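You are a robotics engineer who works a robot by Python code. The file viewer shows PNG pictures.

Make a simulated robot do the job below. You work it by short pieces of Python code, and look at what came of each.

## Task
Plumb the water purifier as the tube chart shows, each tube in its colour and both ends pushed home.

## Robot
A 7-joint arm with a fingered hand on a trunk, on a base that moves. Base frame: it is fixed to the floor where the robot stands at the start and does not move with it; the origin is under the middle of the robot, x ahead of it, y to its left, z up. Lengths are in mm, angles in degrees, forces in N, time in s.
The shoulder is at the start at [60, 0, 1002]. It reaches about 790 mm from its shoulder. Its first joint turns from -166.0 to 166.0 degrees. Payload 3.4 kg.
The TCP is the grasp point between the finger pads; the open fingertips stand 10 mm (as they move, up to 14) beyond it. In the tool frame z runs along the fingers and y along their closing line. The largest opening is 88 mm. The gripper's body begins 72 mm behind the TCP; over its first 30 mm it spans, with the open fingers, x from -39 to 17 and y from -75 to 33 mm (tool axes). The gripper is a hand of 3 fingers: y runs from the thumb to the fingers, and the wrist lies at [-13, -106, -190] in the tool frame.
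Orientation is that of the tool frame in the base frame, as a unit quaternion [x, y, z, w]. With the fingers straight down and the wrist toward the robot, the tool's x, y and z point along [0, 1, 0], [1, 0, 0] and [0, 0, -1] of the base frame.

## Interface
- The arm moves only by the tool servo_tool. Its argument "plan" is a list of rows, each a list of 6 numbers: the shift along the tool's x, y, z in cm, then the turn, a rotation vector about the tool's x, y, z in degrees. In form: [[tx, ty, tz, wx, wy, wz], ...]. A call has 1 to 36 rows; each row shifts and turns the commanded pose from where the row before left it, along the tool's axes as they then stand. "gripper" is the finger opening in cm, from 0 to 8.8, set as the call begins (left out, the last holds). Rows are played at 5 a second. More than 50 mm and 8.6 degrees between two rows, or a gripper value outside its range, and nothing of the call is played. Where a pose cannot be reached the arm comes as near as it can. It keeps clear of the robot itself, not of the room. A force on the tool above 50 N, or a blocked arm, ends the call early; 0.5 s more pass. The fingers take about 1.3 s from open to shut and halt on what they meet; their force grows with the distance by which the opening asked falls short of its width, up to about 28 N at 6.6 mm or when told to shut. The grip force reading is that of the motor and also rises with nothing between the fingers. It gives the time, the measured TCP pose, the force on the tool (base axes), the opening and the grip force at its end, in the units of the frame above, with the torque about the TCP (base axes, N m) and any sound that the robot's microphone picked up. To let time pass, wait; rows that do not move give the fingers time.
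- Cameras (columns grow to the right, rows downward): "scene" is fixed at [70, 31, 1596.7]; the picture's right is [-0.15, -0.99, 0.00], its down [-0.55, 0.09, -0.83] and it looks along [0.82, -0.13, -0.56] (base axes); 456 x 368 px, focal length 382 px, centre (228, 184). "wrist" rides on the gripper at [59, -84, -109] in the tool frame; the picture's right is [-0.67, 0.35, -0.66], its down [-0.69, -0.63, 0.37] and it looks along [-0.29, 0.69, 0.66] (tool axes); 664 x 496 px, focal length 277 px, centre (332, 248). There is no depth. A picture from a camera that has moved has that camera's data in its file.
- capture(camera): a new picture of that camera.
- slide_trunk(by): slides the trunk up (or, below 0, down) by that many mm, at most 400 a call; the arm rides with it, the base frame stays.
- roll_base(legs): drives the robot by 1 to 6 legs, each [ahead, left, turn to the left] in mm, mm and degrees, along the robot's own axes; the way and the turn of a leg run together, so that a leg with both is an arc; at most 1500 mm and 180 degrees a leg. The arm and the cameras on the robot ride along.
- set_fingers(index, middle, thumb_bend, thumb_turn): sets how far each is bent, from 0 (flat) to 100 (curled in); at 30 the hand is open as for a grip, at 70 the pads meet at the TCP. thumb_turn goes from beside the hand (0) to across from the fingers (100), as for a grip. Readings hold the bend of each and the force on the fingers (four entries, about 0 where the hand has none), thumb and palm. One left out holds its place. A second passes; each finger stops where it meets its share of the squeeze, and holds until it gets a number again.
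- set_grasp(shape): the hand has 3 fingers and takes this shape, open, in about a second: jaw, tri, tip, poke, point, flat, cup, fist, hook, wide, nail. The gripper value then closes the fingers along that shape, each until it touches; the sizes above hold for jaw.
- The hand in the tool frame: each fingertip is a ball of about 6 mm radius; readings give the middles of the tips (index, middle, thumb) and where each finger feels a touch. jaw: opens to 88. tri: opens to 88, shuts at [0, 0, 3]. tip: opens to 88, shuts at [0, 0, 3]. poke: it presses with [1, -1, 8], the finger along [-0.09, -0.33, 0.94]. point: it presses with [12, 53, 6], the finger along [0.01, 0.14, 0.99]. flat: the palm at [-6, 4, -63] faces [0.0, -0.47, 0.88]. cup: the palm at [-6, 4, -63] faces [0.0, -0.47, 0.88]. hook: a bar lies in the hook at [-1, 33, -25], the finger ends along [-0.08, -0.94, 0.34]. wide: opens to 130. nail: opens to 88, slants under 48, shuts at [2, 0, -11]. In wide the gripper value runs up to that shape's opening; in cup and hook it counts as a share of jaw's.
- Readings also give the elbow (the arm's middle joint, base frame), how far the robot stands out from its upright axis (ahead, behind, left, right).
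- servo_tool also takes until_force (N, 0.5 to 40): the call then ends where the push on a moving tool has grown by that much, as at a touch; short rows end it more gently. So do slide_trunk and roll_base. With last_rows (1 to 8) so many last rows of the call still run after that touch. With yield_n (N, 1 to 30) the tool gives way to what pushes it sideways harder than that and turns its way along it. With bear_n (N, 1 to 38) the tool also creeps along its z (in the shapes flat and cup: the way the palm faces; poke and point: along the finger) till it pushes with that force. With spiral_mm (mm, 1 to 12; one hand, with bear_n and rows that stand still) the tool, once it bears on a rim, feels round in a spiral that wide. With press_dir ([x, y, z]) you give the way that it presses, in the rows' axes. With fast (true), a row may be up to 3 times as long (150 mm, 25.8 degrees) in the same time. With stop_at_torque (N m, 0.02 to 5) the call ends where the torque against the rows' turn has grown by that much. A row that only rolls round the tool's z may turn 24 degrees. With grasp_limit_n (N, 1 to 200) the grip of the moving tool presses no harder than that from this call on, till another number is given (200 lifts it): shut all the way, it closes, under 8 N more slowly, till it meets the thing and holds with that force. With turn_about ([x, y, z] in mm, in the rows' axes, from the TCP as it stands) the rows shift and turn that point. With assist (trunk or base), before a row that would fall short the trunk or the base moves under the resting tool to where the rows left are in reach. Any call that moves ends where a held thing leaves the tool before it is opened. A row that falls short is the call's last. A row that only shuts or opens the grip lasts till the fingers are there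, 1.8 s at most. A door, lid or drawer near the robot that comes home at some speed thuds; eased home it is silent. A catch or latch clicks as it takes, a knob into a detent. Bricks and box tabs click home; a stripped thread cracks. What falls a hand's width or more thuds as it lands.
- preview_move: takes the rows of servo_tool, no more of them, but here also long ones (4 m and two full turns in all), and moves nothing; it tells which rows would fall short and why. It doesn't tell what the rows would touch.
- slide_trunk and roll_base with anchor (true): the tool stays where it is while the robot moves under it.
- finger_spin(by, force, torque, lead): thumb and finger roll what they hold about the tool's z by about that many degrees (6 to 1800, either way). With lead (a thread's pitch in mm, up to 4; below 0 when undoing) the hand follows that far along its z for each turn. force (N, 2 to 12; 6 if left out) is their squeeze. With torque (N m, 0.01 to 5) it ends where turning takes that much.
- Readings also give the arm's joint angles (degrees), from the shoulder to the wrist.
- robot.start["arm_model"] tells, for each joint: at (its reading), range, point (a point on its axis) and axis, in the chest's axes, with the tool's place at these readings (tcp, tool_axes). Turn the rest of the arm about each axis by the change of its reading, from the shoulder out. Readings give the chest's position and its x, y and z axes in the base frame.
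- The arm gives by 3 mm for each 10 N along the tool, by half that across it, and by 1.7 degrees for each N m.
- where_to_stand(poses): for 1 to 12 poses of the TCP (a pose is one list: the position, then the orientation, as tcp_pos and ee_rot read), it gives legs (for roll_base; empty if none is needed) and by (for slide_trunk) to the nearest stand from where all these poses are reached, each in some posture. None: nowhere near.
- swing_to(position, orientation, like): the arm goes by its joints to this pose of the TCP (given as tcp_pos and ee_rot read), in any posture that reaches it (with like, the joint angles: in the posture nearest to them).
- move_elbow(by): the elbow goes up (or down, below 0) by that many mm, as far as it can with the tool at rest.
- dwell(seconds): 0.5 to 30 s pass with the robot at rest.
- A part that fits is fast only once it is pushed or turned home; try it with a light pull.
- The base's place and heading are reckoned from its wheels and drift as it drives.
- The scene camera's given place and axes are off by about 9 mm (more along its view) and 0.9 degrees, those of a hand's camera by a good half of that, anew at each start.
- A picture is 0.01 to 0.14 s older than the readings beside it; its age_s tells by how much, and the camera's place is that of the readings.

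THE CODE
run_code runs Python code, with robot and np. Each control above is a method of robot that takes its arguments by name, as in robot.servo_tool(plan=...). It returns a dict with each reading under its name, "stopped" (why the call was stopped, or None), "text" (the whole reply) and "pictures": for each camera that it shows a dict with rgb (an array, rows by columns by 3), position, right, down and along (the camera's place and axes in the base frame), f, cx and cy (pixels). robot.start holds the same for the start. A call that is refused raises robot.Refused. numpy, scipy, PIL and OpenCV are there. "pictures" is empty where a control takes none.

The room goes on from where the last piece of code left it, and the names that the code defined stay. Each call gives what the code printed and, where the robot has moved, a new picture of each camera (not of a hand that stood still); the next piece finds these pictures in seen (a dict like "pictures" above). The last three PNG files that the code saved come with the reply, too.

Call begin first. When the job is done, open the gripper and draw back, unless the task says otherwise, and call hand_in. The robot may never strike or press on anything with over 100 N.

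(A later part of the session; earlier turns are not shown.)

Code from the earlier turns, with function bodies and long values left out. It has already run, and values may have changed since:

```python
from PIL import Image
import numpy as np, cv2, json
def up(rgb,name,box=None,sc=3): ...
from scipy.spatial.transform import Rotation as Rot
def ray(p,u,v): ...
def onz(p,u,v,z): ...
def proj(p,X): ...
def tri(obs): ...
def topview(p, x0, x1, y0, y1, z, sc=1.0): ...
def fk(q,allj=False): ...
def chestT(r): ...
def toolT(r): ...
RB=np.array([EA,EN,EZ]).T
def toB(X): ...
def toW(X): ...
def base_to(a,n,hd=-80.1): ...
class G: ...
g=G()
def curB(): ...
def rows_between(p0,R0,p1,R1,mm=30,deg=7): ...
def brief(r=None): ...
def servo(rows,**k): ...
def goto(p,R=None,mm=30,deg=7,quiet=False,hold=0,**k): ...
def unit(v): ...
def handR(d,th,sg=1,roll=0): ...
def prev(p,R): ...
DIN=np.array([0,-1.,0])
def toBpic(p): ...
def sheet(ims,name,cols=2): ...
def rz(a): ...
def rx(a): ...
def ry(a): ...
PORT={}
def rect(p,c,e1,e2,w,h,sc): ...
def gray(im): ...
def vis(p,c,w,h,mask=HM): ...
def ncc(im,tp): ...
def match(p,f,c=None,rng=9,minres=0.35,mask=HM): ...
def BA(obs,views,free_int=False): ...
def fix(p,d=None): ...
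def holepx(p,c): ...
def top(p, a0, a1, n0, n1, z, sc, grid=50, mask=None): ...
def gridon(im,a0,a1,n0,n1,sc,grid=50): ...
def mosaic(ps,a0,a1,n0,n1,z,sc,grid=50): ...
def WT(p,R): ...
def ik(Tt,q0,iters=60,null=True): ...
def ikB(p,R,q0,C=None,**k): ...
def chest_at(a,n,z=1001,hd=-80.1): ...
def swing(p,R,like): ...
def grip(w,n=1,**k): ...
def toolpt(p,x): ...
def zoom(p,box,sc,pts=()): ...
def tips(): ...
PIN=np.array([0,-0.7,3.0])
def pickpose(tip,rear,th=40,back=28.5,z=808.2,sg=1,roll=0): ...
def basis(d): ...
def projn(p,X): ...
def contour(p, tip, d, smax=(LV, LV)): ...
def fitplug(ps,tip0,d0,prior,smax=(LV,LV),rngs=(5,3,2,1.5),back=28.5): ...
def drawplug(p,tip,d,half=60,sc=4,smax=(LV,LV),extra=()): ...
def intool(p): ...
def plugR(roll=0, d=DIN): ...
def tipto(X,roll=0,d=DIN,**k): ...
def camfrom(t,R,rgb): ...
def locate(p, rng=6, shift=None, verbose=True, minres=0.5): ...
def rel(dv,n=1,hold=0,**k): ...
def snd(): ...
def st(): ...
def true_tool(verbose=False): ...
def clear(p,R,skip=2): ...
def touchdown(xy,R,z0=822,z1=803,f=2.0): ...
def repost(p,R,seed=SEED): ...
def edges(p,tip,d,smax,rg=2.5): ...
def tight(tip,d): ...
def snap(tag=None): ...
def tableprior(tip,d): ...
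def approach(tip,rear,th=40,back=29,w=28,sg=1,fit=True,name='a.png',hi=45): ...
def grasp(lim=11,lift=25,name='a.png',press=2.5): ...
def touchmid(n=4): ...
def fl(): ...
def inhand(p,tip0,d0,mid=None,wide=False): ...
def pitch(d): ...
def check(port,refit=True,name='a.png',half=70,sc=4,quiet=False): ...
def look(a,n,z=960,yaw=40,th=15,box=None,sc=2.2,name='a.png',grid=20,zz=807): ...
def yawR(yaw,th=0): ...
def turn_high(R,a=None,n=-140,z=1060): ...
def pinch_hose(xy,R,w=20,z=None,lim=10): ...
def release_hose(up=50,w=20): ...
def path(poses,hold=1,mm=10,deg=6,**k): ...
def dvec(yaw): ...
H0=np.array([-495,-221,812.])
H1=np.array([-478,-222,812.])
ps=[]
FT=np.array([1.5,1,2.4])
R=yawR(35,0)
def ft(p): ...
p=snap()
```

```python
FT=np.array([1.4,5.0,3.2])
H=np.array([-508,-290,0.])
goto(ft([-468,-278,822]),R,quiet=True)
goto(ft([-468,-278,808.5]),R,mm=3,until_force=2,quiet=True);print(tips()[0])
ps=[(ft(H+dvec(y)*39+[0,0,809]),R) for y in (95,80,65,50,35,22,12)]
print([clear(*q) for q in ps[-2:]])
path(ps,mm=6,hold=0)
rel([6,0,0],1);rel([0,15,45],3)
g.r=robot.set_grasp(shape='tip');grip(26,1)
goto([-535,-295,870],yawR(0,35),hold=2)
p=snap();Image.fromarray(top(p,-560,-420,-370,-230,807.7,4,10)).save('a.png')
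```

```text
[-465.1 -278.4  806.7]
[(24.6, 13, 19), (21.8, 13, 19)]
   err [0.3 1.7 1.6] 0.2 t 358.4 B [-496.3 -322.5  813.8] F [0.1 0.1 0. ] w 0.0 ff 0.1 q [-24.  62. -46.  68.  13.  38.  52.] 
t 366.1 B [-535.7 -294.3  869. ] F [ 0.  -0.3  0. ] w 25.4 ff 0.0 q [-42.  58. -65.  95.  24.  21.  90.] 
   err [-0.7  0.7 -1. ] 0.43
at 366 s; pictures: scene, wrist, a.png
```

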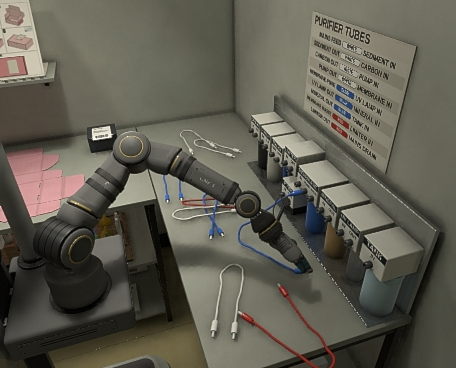

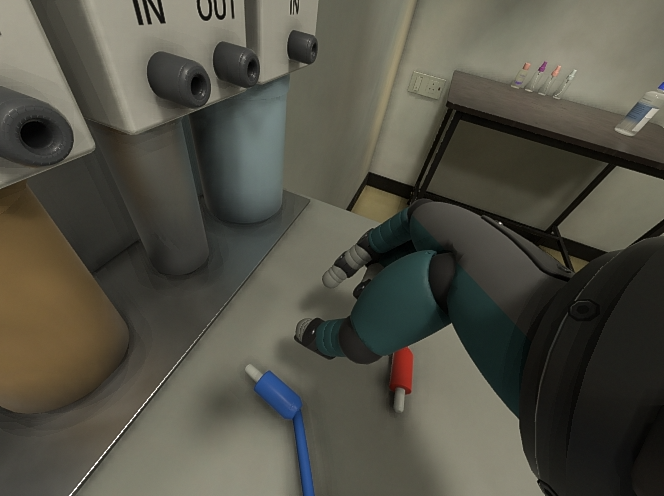

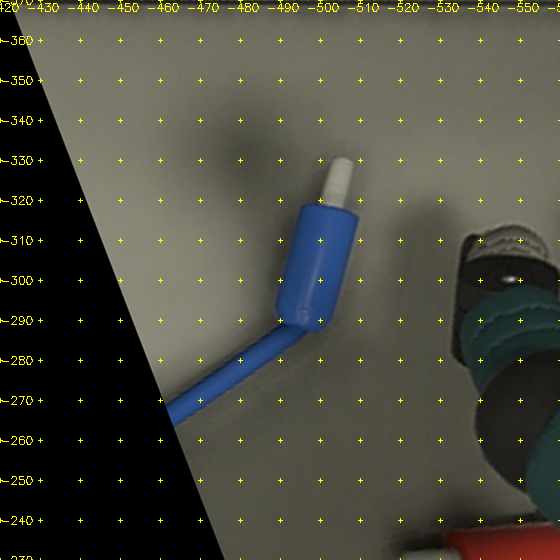

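```python
def grasp(lim=200,lift=22,name='b.png',press=2.5):
    tp,d,th,back,sg=g.pl
    pp,Rp=pickpose(tp,tp-d,th,back,sg=sg)
    goto(pp+[0,0,5],Rp,mm=4,quiet=True,hold=1)
    rel([0,0,-9],9,0,until_force=press);z=curB()[0][2]-pp[2]
    if z>1.8: print('stopped high by',z);return None
    grip(0,2,grasp_limit_n=lim)
    rel([0,0,lift],max(1,int(lift/7)),2)
    if touchmid(4) is None: print('no hold',g.r['gripper_width'],g.r['finger_force']);return None
    p=snap();t_=np.radians(th);d0=np.array([sg*np.cos(t_),0,np.sin(t_)]);g.tip,g.dir=g.mid+d0*back,d0;c=0
    if sg>0: g.tip,g.dir,c=inhand(p,g.tip,d0)
    print('z',round(z,1),'inhand',g.tip,pitch(g.dir),'c',round(c,1),'w',g.r['gripper_width'],'ff',g.r['finger_force'],'touch',g.touch.ravel())
    im=drawplug(intool(p),g.tip,g.dir,half=60,smax=(22,8))
    if name: Image.fromarray(im).save(name)
    return im
def level(port,stand,roll=0,minth=24,maxup=12):
    # plug level if the hand keeps enough tilt, else pitched up a little
    upa=float(np.clip(minth-pitch(g.dir),0,maxup));d=Rot.from_rotvec(np.array([-1,0,0.])*np.radians(upa)).as_matrix()@DIN
    if roll: d=Rot.from_rotvec(DIN*np.radians(roll)).as_matrix()@d
    R=plugR(roll,d);pt=g.P+[0,stand,0]-R@g.tip
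    end=pt+[0,-stand-13,0];q,e,_=ikB(end,R,g.r['joint angles'])
    print('level: up',round(upa,1),'clear at home',clear(end,R),'ik',round(e,1),q.round(0))
    goto(pt,R,mm=6,deg=4,hold=2,quiet=True)
def lineup(port,roll=0,minth=24):
    touchmid(3);ims=[check(port,name=None)]
    level(port,14,roll,minth);ims.append(check(port,name=None))
    sheet(ims,'a.png',3);return ims
i1=approach((-505.5,-330.5),(-495,-288),th=42,back=33,name=None)
i2=grasp()
if i2 is not None:
    P=PORT['Ui']
    tipto([P[0],-300,900],mm=15,quiet=True)
    tipto(P+[0,45,0],mm=15,quiet=True)
    tipto(P+[0,24,0],mm=10,hold=2)
    ims=lineup('Ui')
```

```text
clear (23.7, 6, 'table') (56.7, 13, 19)
t 368.7 B [-497.6 -296.7  822. ] F [ 0.6  0.1 -0.4] w 27.1 ff 0.1 q [-52.  79. -72.  90.  32.  30. 115.] 
fit [-506.7 -330.5  807.8] [-15.1 -55.3   0.1] 2.0
z -0.1 inhand [26.6 -3.4 24.7] 41.1 c 10.5 w 8.6 ff 12.4 touch [ 3.2  5.7  4.3  1.6 -8.5  2. ]
t 380.3 B [-544.9 -307.4  960.8] F [ 0.3 -0.1 -0.5] w 9.0 ff 12.5 q [-45.  53. -74.  92.  25.  27.  90.] 
   err [ 0.5 -0.4 -0.2] 0.53
off [ 1.  24.3  2.8] dir [-1.   3.4] | hand [28.1 -3.3 22.9] 38.2 c 3.5 | F [-0.2  0.1 -0.1] ff 12.4 w 9.0 
level: up 0.0 clear at home (24.1, 2, 23) ik 0.0 [-30.  49. -56.  77.   1.  33. 104.]
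off [-0.9 13.5 -0.8] dir [-0.3 -0.3] | hand [28.  -3.2 23. ] 38.4 c 3.7 | F [ 0.7 -0.4  0.1] ff 12.6 w 9.0
at 382 s; pictures: scene, wrist, b.png, a.png
```

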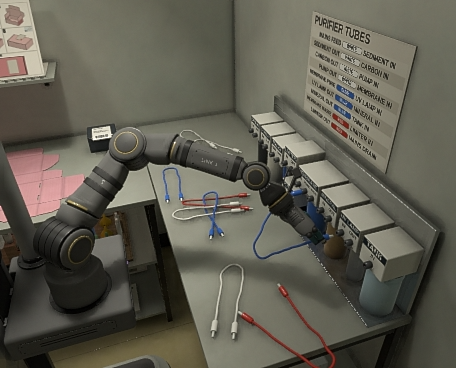

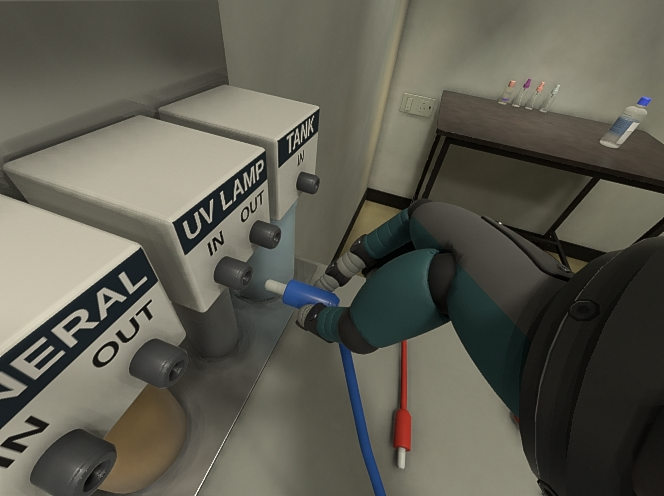

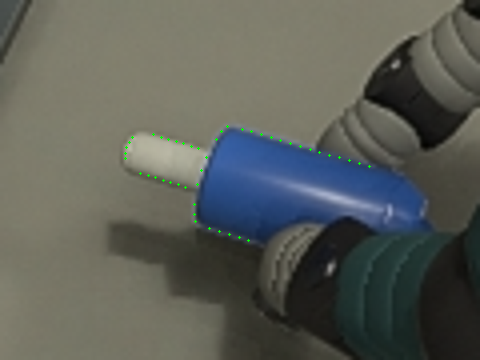

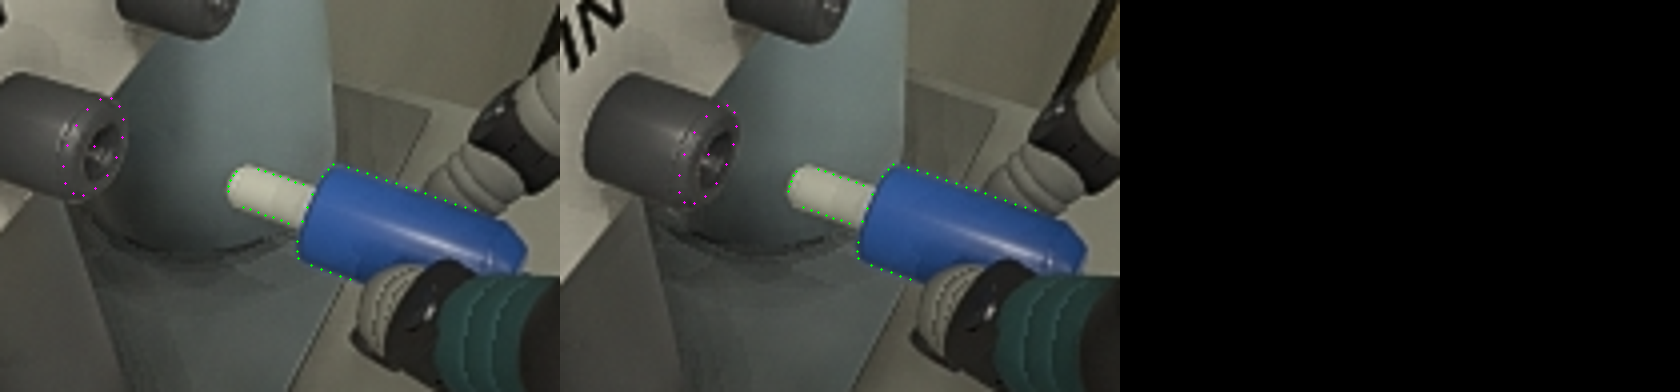

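```python
g.done=['Mp']
def enter(port,aim=(0,0)):
    ims=[];A=np.array([aim[0],0,aim[1]])
    rel(A+[0,5,0]-g.off,3,1);ims.append(check(port,name=None))
    for i in range(3):
        rel(A+[0,2.5,0]-g.off,1,1);ims.append(check(port,name=None))
        if np.linalg.norm((g.off-A)[[0,2]])<0.9: break
    if g.c>14 or np.linalg.norm((g.off-A)[[0,2]])>1.6: print('not aligned');sheet(ims[-6:],'a.png',3);return False
    rel(A+[0,-1.0,0]-g.off,2,1);ims.append(check(port,name=None))
    ok=False
    for i in range(7):
        lat=np.linalg.norm(g.off[[0,2]])
        if lat>3.2 or (g.F[1]>5 and g.off[1]>-1.2): print('on the rim?');break
        if g.off[1]<-3.2: ok=True;break
        d=curB()[1]@g.dir;L=np.linalg.norm(g.tip-g.mid)
        corr=np.clip(np.array([d[0],0,d[2]])*L*0.6,-1.5,1.5) if g.off[1]<-0.8 else np.zeros(3)
        rel(corr+[0,-1.2,0],1,1);ims.append(check(port,name=None))
    sheet(ims[-6:],'a.png',3);return ok
def home(port,fmax=19):
    ims=[];snapped=False
    for i in range(14):
        corr=np.clip(np.array([g.F[0],0,g.F[2]])*0.2,-0.6,0.6)
        rel(corr+[0,-2,0],2,1);hs=snd();snapped|=any('snap' in x for x in hs);ims.append(check(port,name=None,quiet=True))
        print('  ',g.off,g.F,g.r['gripper_width'],hs or '')
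        if g.r['stopped'] or g.r['gripper_width']<4 or np.linalg.norm(g.F)>fmax: break
        if snapped and g.F[1]>13.5 and not hs: break
    sheet(ims[-3:],'a.png',3);return snapped
def letgo(port,w=24,out=(0,18,22),out2=(0,25,30),pull=True):
    rel([0,max(0,g.F[1]*0.52),0],3,2);check(port,name=None)
    if pull:
        for i in range(4):
            if g.F[1]<-2: break
            rel([0,1,0],1,2);check(port,name=None,quiet=True)
        print('pull',g.F,g.off);rel([0,g.F[1]*0.4,0],1,1)
    grip(w,2);im=check(port,refit=False,name='b.png')
    rel(out,3,0);rel(out2,2,1);brief();g.done.append(port)
if enter('Ui'):
    if home('Ui'): letgo('Ui')
```

```text
off [0.7 4.6 0.9] dir [-0.3  0.4] | hand [28.3 -3.3 22.9] 37.9 c 4.4 | F [ 0.5  0.6 -0.2] ff 12.7 w 9.2 
off [-1.2  2.2  0.8] dir [-2.   2.1] | hand [29.6 -2.2 22.6] 36.1 c 2.2 | F [-1.6 -0.2  0.1] ff 12.4 w 10.2 
off [ 0.4  2.1 -0.7] dir [-1.7  1.1] | hand [29.  -2.6 23. ] 37.1 c 3.3 | F [ 0.9 -0.5  0.2] ff 12.7 w 10.1 
off [-0.4 -0.3 -1.6] dir [-3.4 -1.6] | hand [27.7 -1.7 24.1] 39.9 c 4.9 | F [1.2 0.8 0. ] ff 12.5 w 8.8 
off [-0.9 -0.7 -2.5] dir [-4.5 -3.2] | hand [27.1 -1.  24.7] 41.5 c 7.0 | F [-0.2  1.3  0. ] ff 12.7 w 8.8 
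off [ 0.6 -1.3 -0.3] dir [-4.4  0.5] | hand [27.4 -0.9 22.2] 37.8 c 6.9 | F [2.7 1.3 0.8] ff 23.6 w 8.1 
off [-0.  -1.4 -0.9] dir [-3.2 -0.9] | hand [26.7 -1.4 22.5] 39.1 c 4.1 | F [3.8 3.4 0.3] ff 28.0 w 7.3 
off [-1.2 -1.8 -1.6] dir [-2.8 -2.9] | hand [25.4 -1.9 23. ] 41.1 c 5.1 | F [3.4 2.8 1.2] ff 28.0 w 7.2 
off [-1.8 -2.2 -3.5] dir [-2.4 -5. ] | hand [24.3 -2.1 23.4] 43.2 c 7.5 | F [3.7 4.2 1.1] ff 28.0 w 7.3 
on the rim?
at 390 s; pictures: scene, wrist, a.png
```

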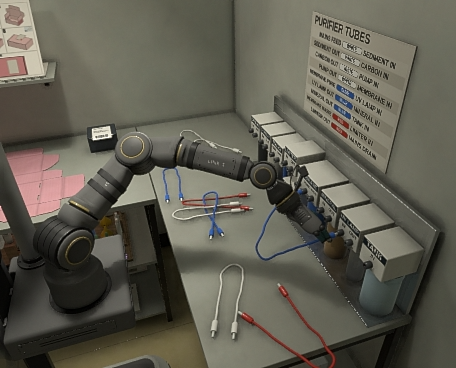

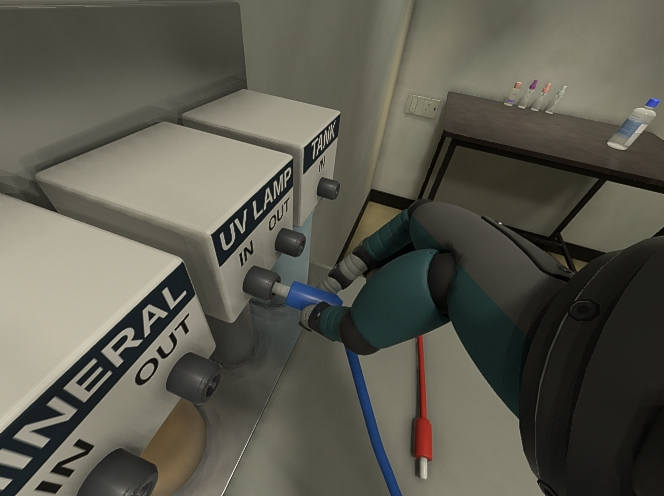

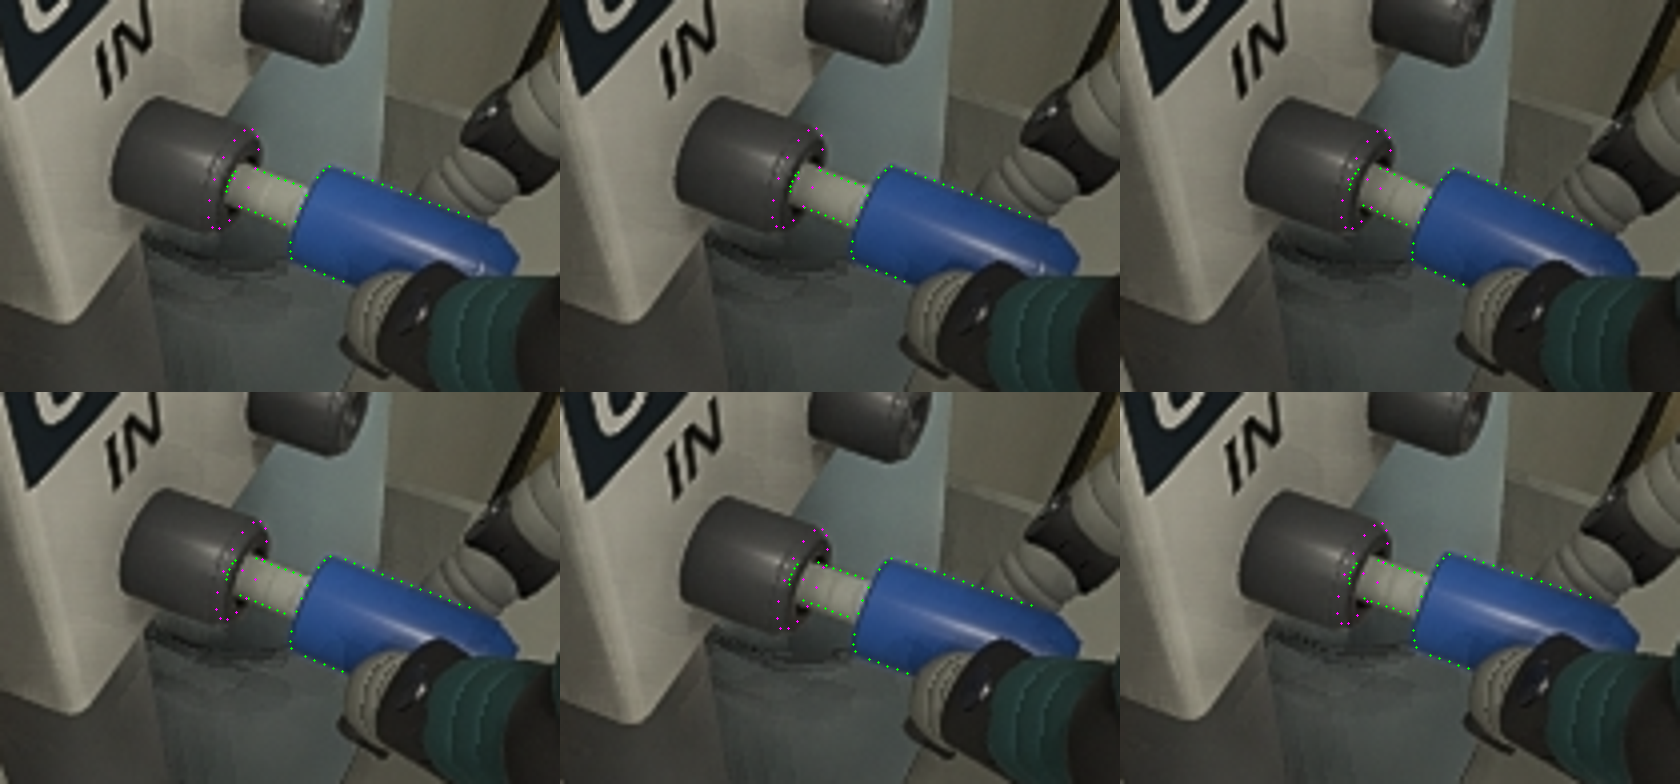

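```python
rel([1.0,0,0],1,1);check('Ui',name=None)
if home('Ui'): letgo('Ui')
```

```text
off [-1.6 -2.3 -3.2] dir [-3.  -3.7] | hand [24.7 -1.7 23. ] 42.0 c 5.6 | F [ 2.2  3.9 -0.1] ff 27.7 w 7.3 
   [-2.2 -2.6 -4.2] [1.7 4.1 0.7] 7.2 
   [-1.4 -4.6 -3.1] [1.1 4.8 1.6] 7.2 
   [-1.5 -4.6 -3.3] [3.2 8.1 1.2] 7.3 
   [-1.8 -4.5 -3.5] [ 2.3 13.3  0.5] 7.3 
   [-2.  -4.7 -3.9] [ 3.  15.3  1.2] 7.3 
   [-1.3 -6.3 -3. ] [ 1.1 17.8  1.9] 7.3 
   [-0.5 -6.4 -1.6] [ 0.7 16.8  3.2] 7.3 
   [-1.9 -4.8 -4.7] [ 2.5 18.4  3.1] 7.2 
   [-1.8 -3.7 -4.5] [ 1.6 18.7  2.9] 7.2 
   [-1.3 -2.5 -3.5] [ 1.1 17.6  5.4] 6.8 
   [-1.2 -1.9 -3.9] [ 1.9 18.6  5.1] 6.7
at 398 s; pictures: scene, wrist, a.png
```

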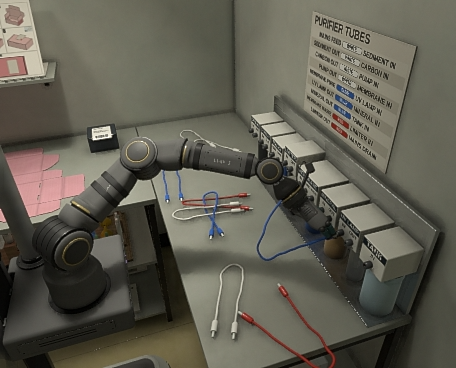

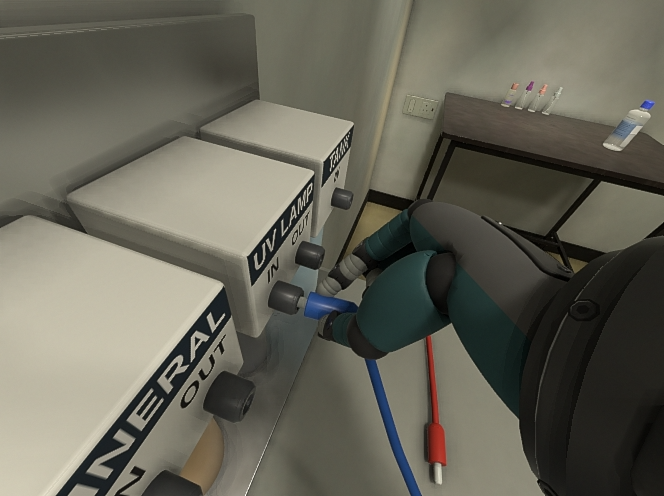

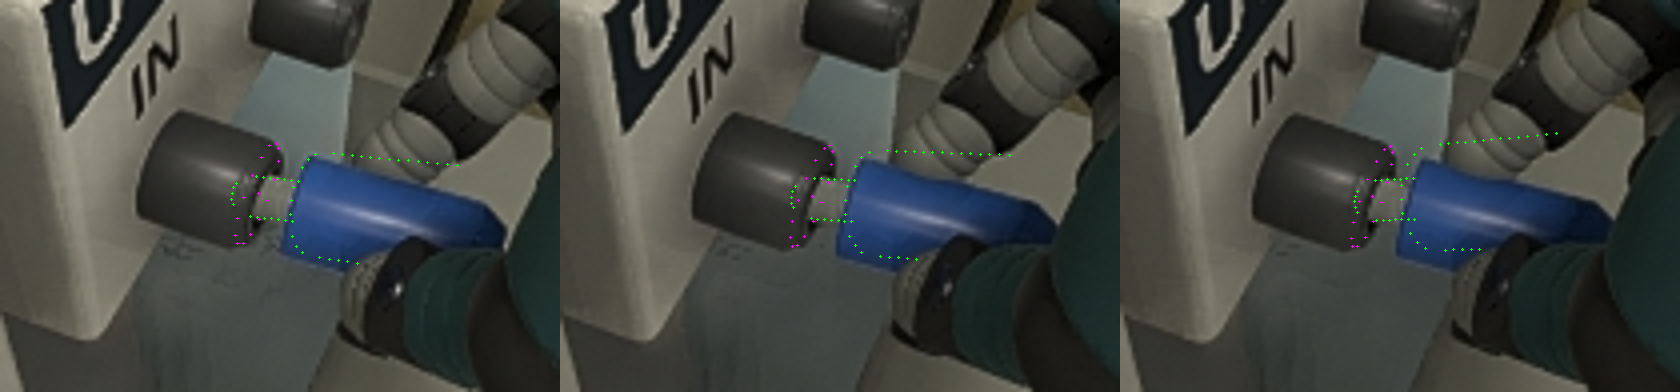

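```python
def meanF(n=2):
    g.r=robot.dwell(seconds=0.5);g.F=np.array(g.r.get('mean force',g.r['force']))@RB;return g.F
rel([0,7,1],3,1);print(meanF())
rel([0,g.F[1]*0.4,0],1,1);print(meanF())
grip(24,2);print(meanF())
p=snap();f=locate(p,minres=0.35);g.P=f(PORT['Ui'])
def seatprior(P):
    return lambda tip,d: np.concatenate([(tip-P)[[0,2]]/0.5,d[[0,2]]*57.3/3])
def seated(p,port,P,dep=12,smax=(22,10)):
    best=None
    for dd_ in (dep,dep-3,dep-6,dep+1.5):
        tp,d,c=fitplug([p],P+[0,-dd_,0],DIN,seatprior(P),smax=smax,rngs=(3,2,1.5))
        e,gm=edges(p,tp,d,smax,rg=1.0);c+=np.sum(1-np.clip(gm/12,0,1))
        if best is None or c<best[2]: best=(tp,d,c)
    tp,d,c=best;print('seat',tp-P,d*57.3,round(c,1));return tp,d
tp,d=seated(p,'Ui',g.P,6)
print('pinch point - port',curB()[0]+curB()[1]@PIN-g.P)
Image.fromarray(drawplug(p,tp,d,half=70,sc=5,smax=(22,10))).save('a.png')
```

```text
[-1.6  7.6  4.5]
[-1.4  2.3  4.7]
[-0.1 -0.   0.1]
locate 5 feat; cost 1.3 shift [ 0.   0.8 -0.5] rot [ 0.1 -0.1 -0.2]
seat [ 0.2 -7.5 -0.2] [  1.  -57.3   1.4] 10.2
pinch point - port [-1.5 16.2  3.7]
at 404 s; pictures: scene, wrist, a.png
```

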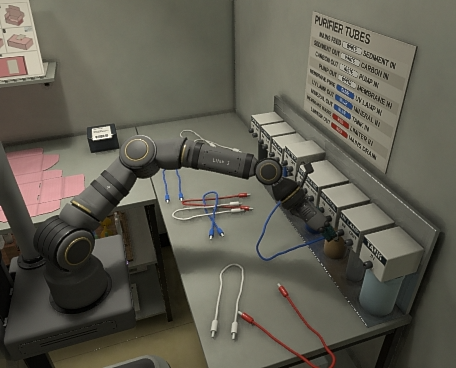

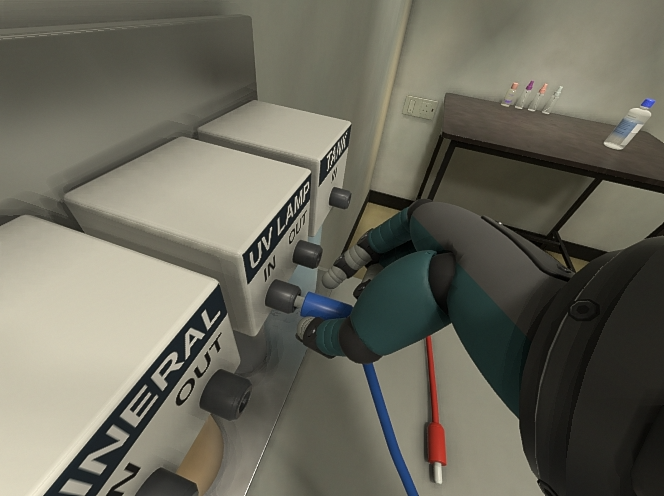

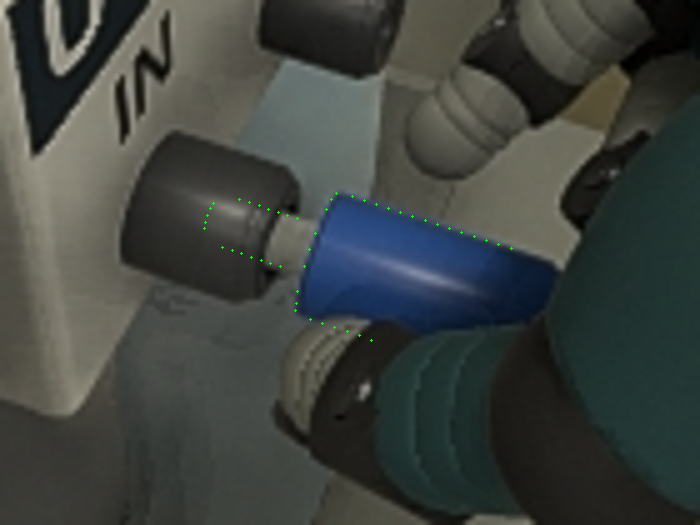

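```python
def pinch_rel():
    t,R=curB();return t+R@np.array([1.0,-0.9,3.2])-g.P
rel(np.array([0,26,-1.0])-pinch_rel(),3,2)
p=snap();f=locate(p,minres=0.35);g.P=f(PORT['Ui']);print(pinch_rel())
e=np.array([0,26,-1.0])-pinch_rel()
if np.linalg.norm(e)>0.8: rel(e,1,2)
grip(0,3);print(meanF(),g.r['gripper_width'],g.r['finger_force'],g.r['touch'])
def shove(port,n=10,fmax=22,step=2):
    snapped=False;ims=[]
    for i in range(n):
        rel([0,-step,0],2,2);hs=snd();snapped|=any('snap' in x for x in hs);g.F=np.array(g.r.get('mean force',g.r['force']))@RB
        p=snap();f=locate(p,minres=0.35,verbose=False)
        if f: g.P=f(PORT[port])
        print('  pinch',pinch_rel(),'F',g.F,'w',g.r['gripper_width'],g.r['finger_force'],hs or '')
        ims.append(zoom(p,(240,250,380,350),4))
        if g.r['stopped'] or np.linalg.norm(g.F)>fmax or pinch_rel()[1]<9: break
        if snapped and g.F[1]>13.5 and not hs: break
    sheet(ims[-3:],'a.png',3);return snapped
print(shove('Ui',7))
```

```text
locate 5 feat; cost 0.9 shift [-0.2  0.3 -0.7] rot [ 0.1 -0.1 -0. ]
[ 2.3 25.2 -2.7]
[ 0.3  0.5 -0.2] 6.8 27.9 [[1.1, 5.8, 2.8], None, [0.5, -8.3, 2.7]]
  pinch [-0.8 25.5 -1. ] F [0.3 4.  0.3] w 6.7 28.3 
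  pinch [-1.  24.9 -1. ] F [0.1 7.5 0.1] w 6.7 27.8 
  pinch [-1.4 24.5 -0.9] F [0.3 9.6 0.2] w 7.0 28.2 
  pinch [-1.5 24.  -0.5] F [ 1.2 13.6  0.2] w 7.0 28.2 
  pinch [-1.5 23.4 -0.3] F [ 1.6 17.1 -0. ] w 7.2 28.7 
  pinch [-2.1 20.8 -1.1] F [ 0.7 16.4 -0.1] w 6.7 28.0 
  pinch [-1.9 19.6 -0.7] F [-0.2 17.8 -0.1] w 6.7 27.6 
False
at 414 s; pictures: scene, wrist, a.png
```

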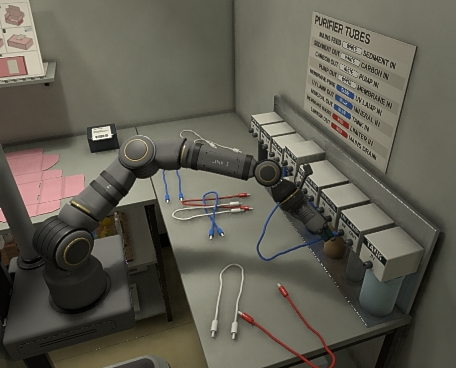

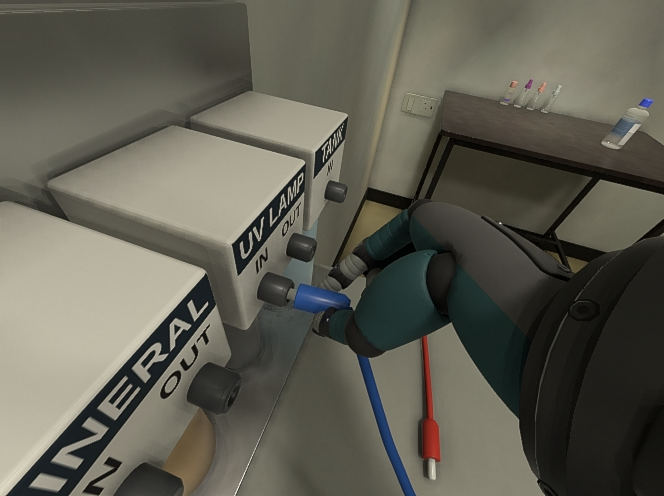

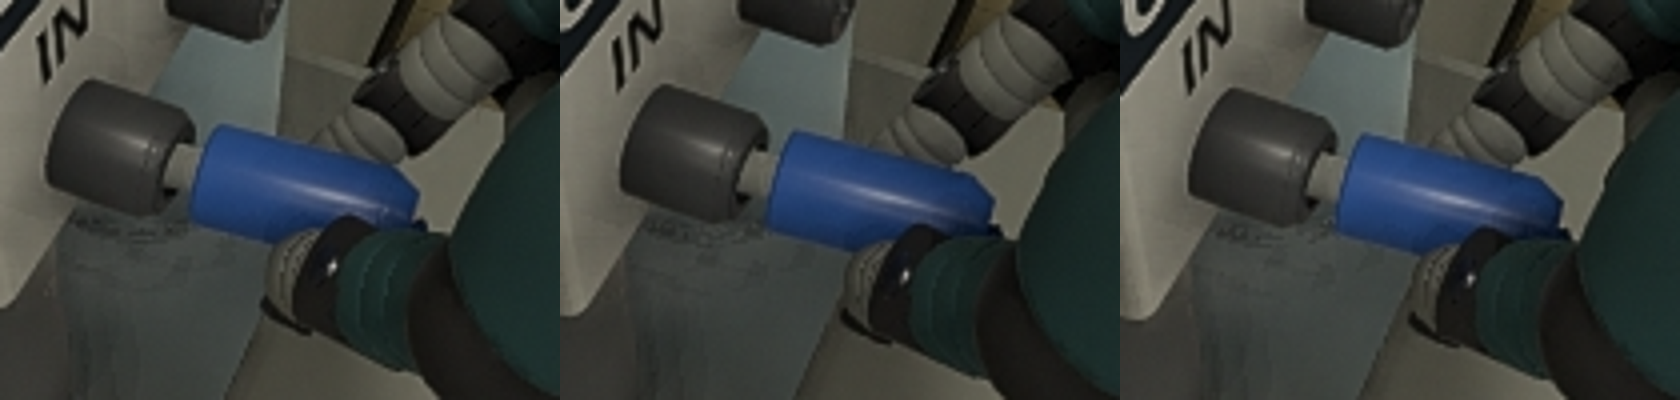

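```python
rel([0,9,0],3,1);print(meanF())
grip(22,2)
def goto_pinch(port,tgt,tol=0.7):
    for i in range(3):
        p=snap();f=locate(p,minres=0.35,verbose=False)
        if f: g.P=f(PORT[port])
        e=np.array(tgt)-pinch_rel()
        if np.linalg.norm(e)<tol: break
        rel(e,int(np.linalg.norm(e)/6)+1,2)
    print('pinch at',pinch_rel());return p
p=goto_pinch('Ui',[0,43,0.3])
tp,d=seated(p,'Ui',g.P,7.5)
i0=zoom(p,(220,240,380,350),3.5)
grip(0,3);print(meanF(),g.r['gripper_width'],g.r['finger_force'],g.r.get('touch'))
p=snap()
Image.fromarray(np.hstack([i0,zoom(p,(220,240,380,350),3.5)])).save('b.png')
```

```text
[-0.6  2.   0.3]
pinch at [-0.3 43.3  0.8]
seat [ 0.3 -7.  -0.2] [  0.4 -57.3  -1.3] 7.9
[0.  0.5 0.4] 0.1 28.0 None
at 423 s; pictures: scene, wrist, b.png
```

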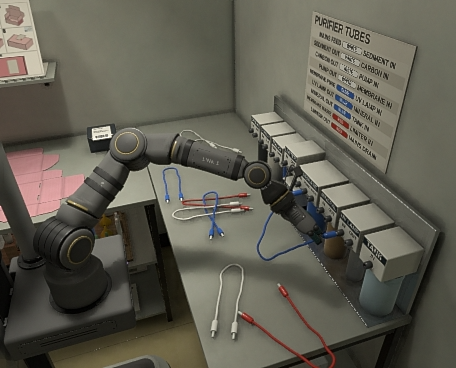

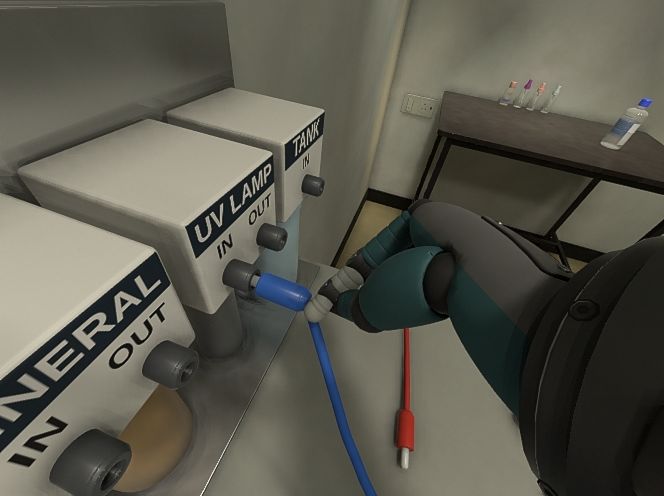

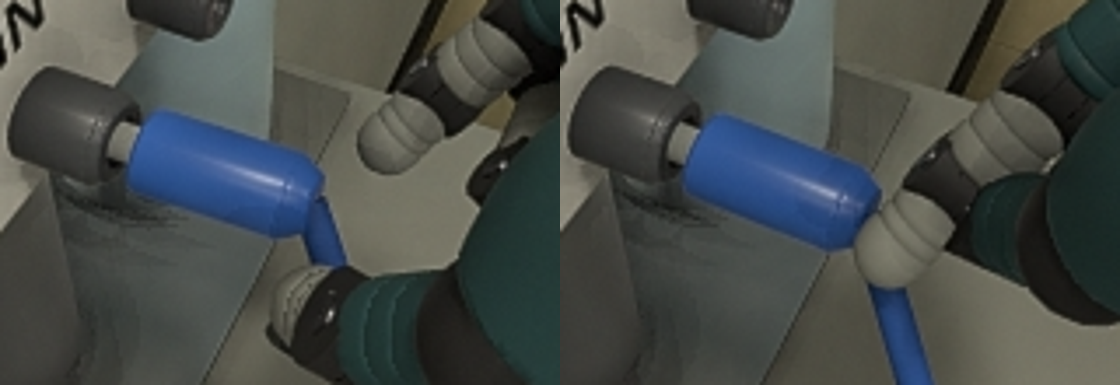

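```python
grip(20,2);grip(3,3);print(meanF(),g.r['gripper_width'],g.r['finger_force'],g.r['fingertips'],g.r.get('touch'))
p=snap();f=locate(p,minres=0.35);g.P=f(PORT['Ui']);print(tips()-g.P)
Image.fromarray(zoom(p,(220,240,380,350),4)).save('b.png')
```

```text
[0.6 0.8 0.1] 0.0 0.5 [[0.4, 4.9, 4.3], [-7.0, -3.5, -41.1], [0.2, -8.1, 3.6]] None
locate 6 feat; cost 1.5 shift [-1.1  0.1 -0.7] rot [ 0.1  0.1 -0.1]
[[-5.8 43.5 -0.4]
 [ 4.  76.9 30.8]
 [ 7.2 43.6 -0. ]]
at 428 s; pictures: scene, wrist, b.png
```

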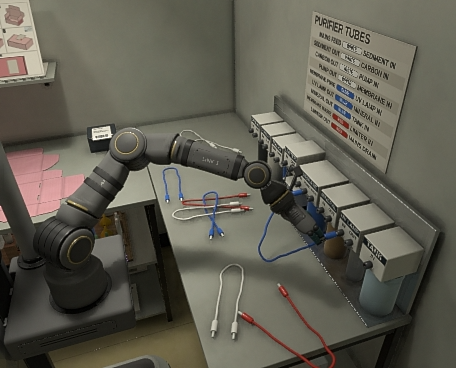

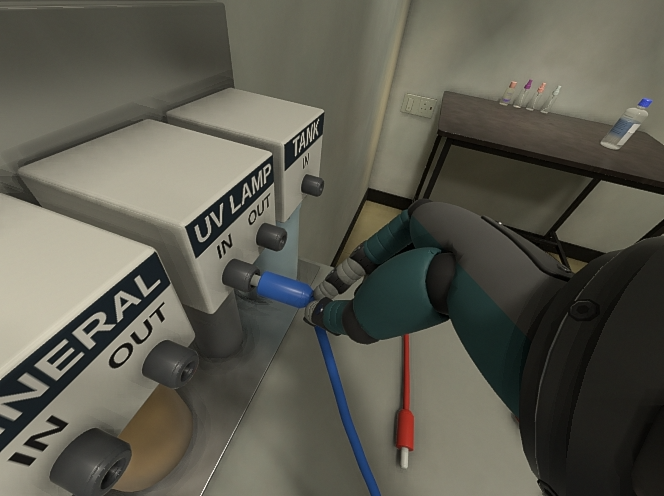

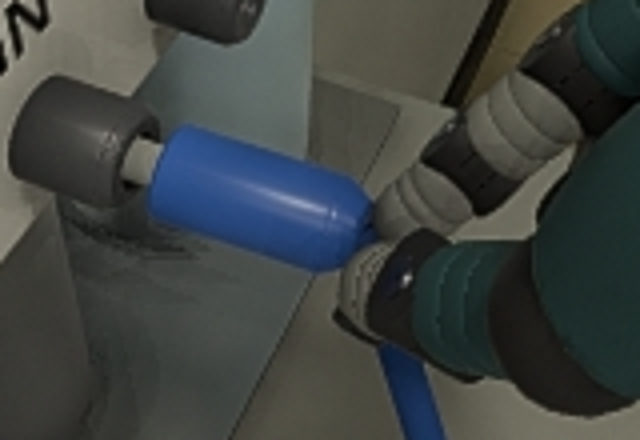

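```python
def shove(port,n=10,fmax=22,step=2,minn=9):
    snapped=False;ims=[];Fs=0
    for i in range(n):
        rel([0,-step,0],2,2);hs=snd();g.F=np.array(g.r.get('mean force',g.r['force']))@RB
        p=snap();f=locate(p,minres=0.35,verbose=False)
        if f: g.P=f(PORT[port])
        print('  pinch',pinch_rel(),'F',g.F,'w',g.r['gripper_width'],g.r['finger_force'],hs or '')
        ims.append(zoom(p,(230,250,370,350),4))
        if g.r['stopped'] or np.linalg.norm(g.F)>fmax or pinch_rel()[1]<minn or np.linalg.norm(g.F[[0,2]])>7: break
        if snapped and g.F[1]>13.5: break
        snapped|=any('snap' in x for x in hs)
    snapped|=any('snap' in x for x in hs)
    sheet(ims[-3:],'a.png',3);return snapped
print(shove('Ui',14,30,minn=26))
```

```text
pinch [ 0.1 42.6  0.7] F [ 0.7  2.4 -0.1] w 0.0 0.7 
  pinch [-0.7 41.6  1.4] F [0.6 6.2 0. ] w 0.0 1.1 
  pinch [-0.8 41.2  1.4] F [1.1 8.8 0.3] w 0.0 0.5 
  pinch [-0.7 40.7  1.6] F [ 0.8 12.2  0. ] w 0.0 0.5 
  pinch [-1.6 40.1  1.6] F [ 1.6 16.5  0.6] w 0.1 0.7 
  pinch [-1.5 39.7  1.9] F [ 0.8 21.9  0.4] w 0.1 0.5 
  pinch [-1.  32.1  3.4] F [ 1.2 18.5  0.4] w 0.0 0.6 
  pinch [-1.2 30.7  3.3] F [2.3 9.8 2. ] w 0.0 1.1 
  pinch [-0.7 25.9  2.4] F [0.7 8.  2.5] w 0.0 0.2 
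False
at 439 s; pictures: scene, wrist, a.png
```

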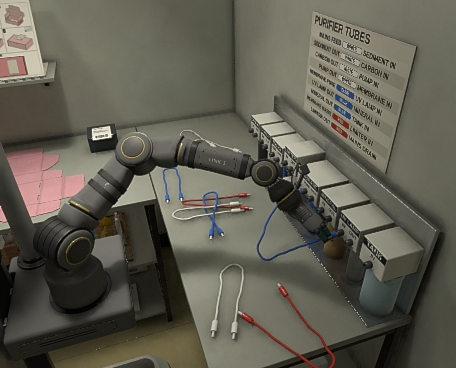

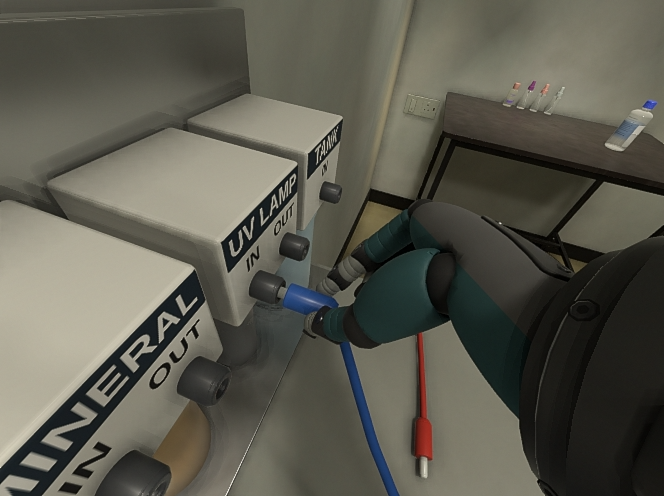

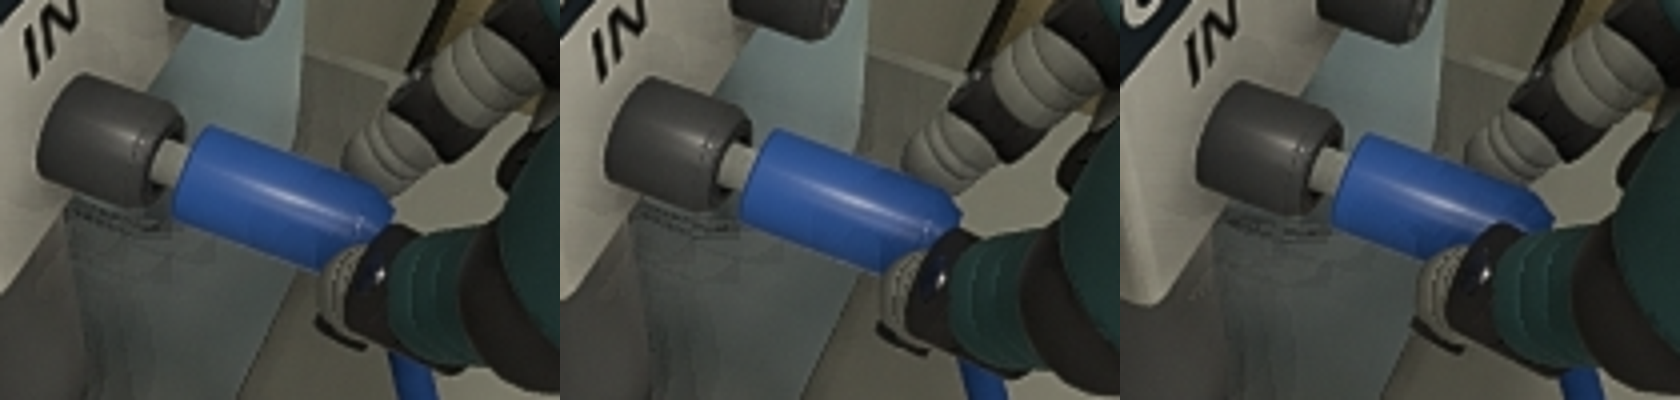

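```python
rel([0,4,0],2,1);grip(22,2)
p=goto_pinch('Ui',[0,43,-0.7])
tp,d=seated(p,'Ui',g.P,7.5)
grip(3,3)
rel([0,-8,0],6,2);print(meanF(),g.r['fingertips'][::2],g.r.get('touch'))
grip(0,3);print(meanF(),g.r['gripper_width'],g.r['finger_force'],g.r['finger forces'],g.r['fingertips'][::2],g.r.get('touch'))
p=snap();Image.fromarray(zoom(p,(220,240,380,350),4)).save('b.png')
```

```text
pinch at [ 1.4 42.8  0.6]
seat [ 0.3 -7.7 -0.2] [ -0.6 -57.3   1.5] 7.8
[ 1.1 12.8  0.3] [[1.0, 5.7, 3.2], [-0.8, -6.2, 2.8]] [[4.0, 3.5, 5.3], None, [1.9, -3.8, 5.0]]
[-7.4  3.  -2.8] 0.0 28.1 [8.5, 0.1, 0.0, 0.0, 0.0, 0.1] [[3.1, -8.0, -1.6], [-4.9, 11.4, -5.4]] [[4.9, -5.9, 2.4], None, None]
at 451 s; pictures: scene, wrist, b.png
```

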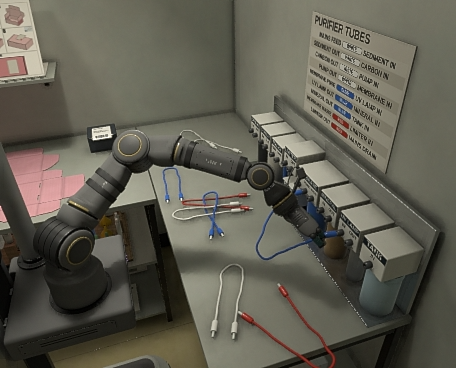

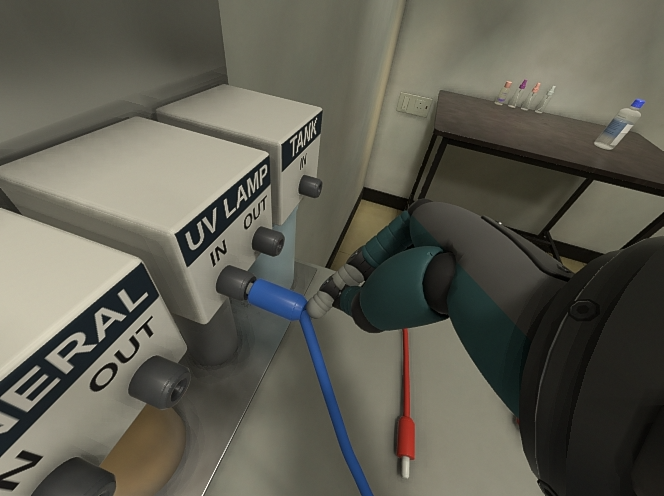

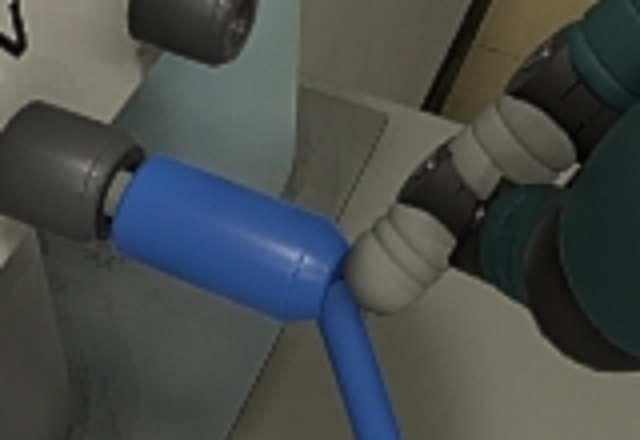

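```python
rel([0,7,0],2,0);grip(22,3)
p=goto_pinch('Ui',[0,42,-0.7])
tp,d=seated(p,'Ui',g.P,7.5)
grip(9,3,grasp_limit_n=15);print(g.r['fingertips'][::2])
rel([0,-12,0],12,0,until_force=5);print(meanF(),g.r['fingertips'][::2],g.r.get('touch'))
p=snap();f=locate(p,minres=0.35,verbose=False);g.P=f(PORT['Ui']);print(pinch_rel());i0=zoom(p,(220,240,380,350),3.5)
Image.fromarray(i0).save('b.png')
```

```text
pinch at [-0.3 41.8 -1.2]
seat [ 0.3 -8.7 -0.3] [ -1.2 -57.3   1.2] 8.9
[[1.1, 10.2, 3.0], [0.3, -12.3, 2.6]]
[ 0.8  3.3 -0.3] [[0.4, 9.8, 3.4], [-0.4, -10.3, 2.0]] [[2.4, 6.1, 5.2], None, [0.7, -6.1, 2.8]]
[-0.6 35.5 -0.1]
at 461 s; pictures: scene, wrist, b.png
```

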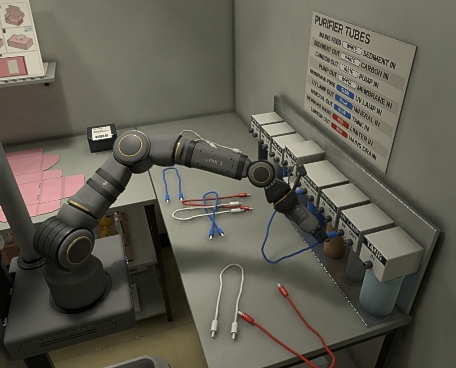

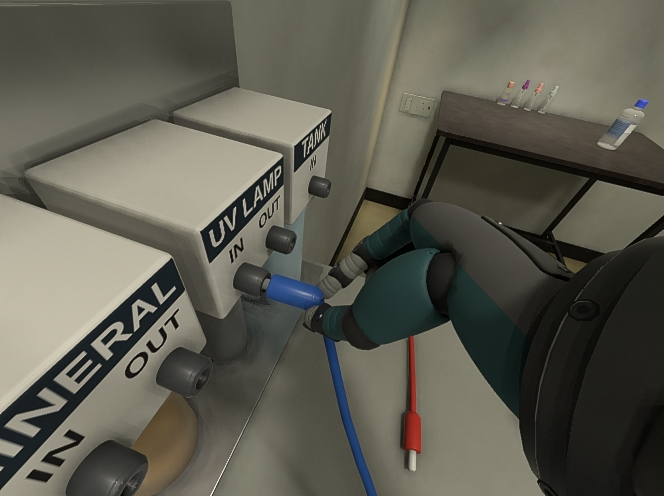

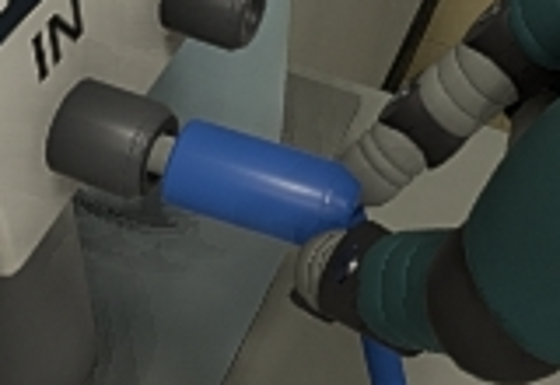

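```python
rel([0,-1.5,0],2,2,gripper=0,grasp_limit_n=15);print(meanF(),g.r['gripper_width'],g.r['finger_force'],g.r['finger forces'],g.r['fingertips'][::2],g.r.get('touch'))
if g.r['touch'] and g.r['touch'][0] and g.r['touch'][2]: print(shove('Ui',12,32,minn=25))
```

```text
[ 0.4  5.  -0. ] 6.6 15.1 [11.6, 0.0, 0.0, 0.0, 9.7, 0.0] [[1.1, 7.9, 2.7], [-1.2, -8.7, 2.1]] [[2.4, 5.6, 2.6], None, [1.1, -6.3, 2.8]]
  pinch [-1.4 35.  -0.4] F [1.2 9.1 0. ] w 6.6 15.5 
  pinch [-2.  34.2 -0. ] F [ 2.3 13.4 -0.7] w 6.5 15.3 
  pinch [-2.4 33.4  0.3] F [ 2.6 16.2  0.2] w 6.2 15.2 
  pinch [-2.4 32.9  0.5] F [ 1.8 19.1 -0.2] w 6.1 14.8 
  pinch [-2.4 32.1  1. ] F [ 1.  22.2  0.3] w 6.1 15.0 
  pinch [-2.6 31.3  0.4] F [ 1.3 25.2  0. ] w 6.1 15.0 
  pinch [-2.4 25.7  0.8] F [ 1.6 18.3  0.4] w 6.2 15.0 ['heard: snap']
  pinch [-2.3 25.1  0.9] F [ 2.1 18.5  0.3] w 6.2 14.8 
True
at 470 s; pictures: scene, wrist, a.png
```

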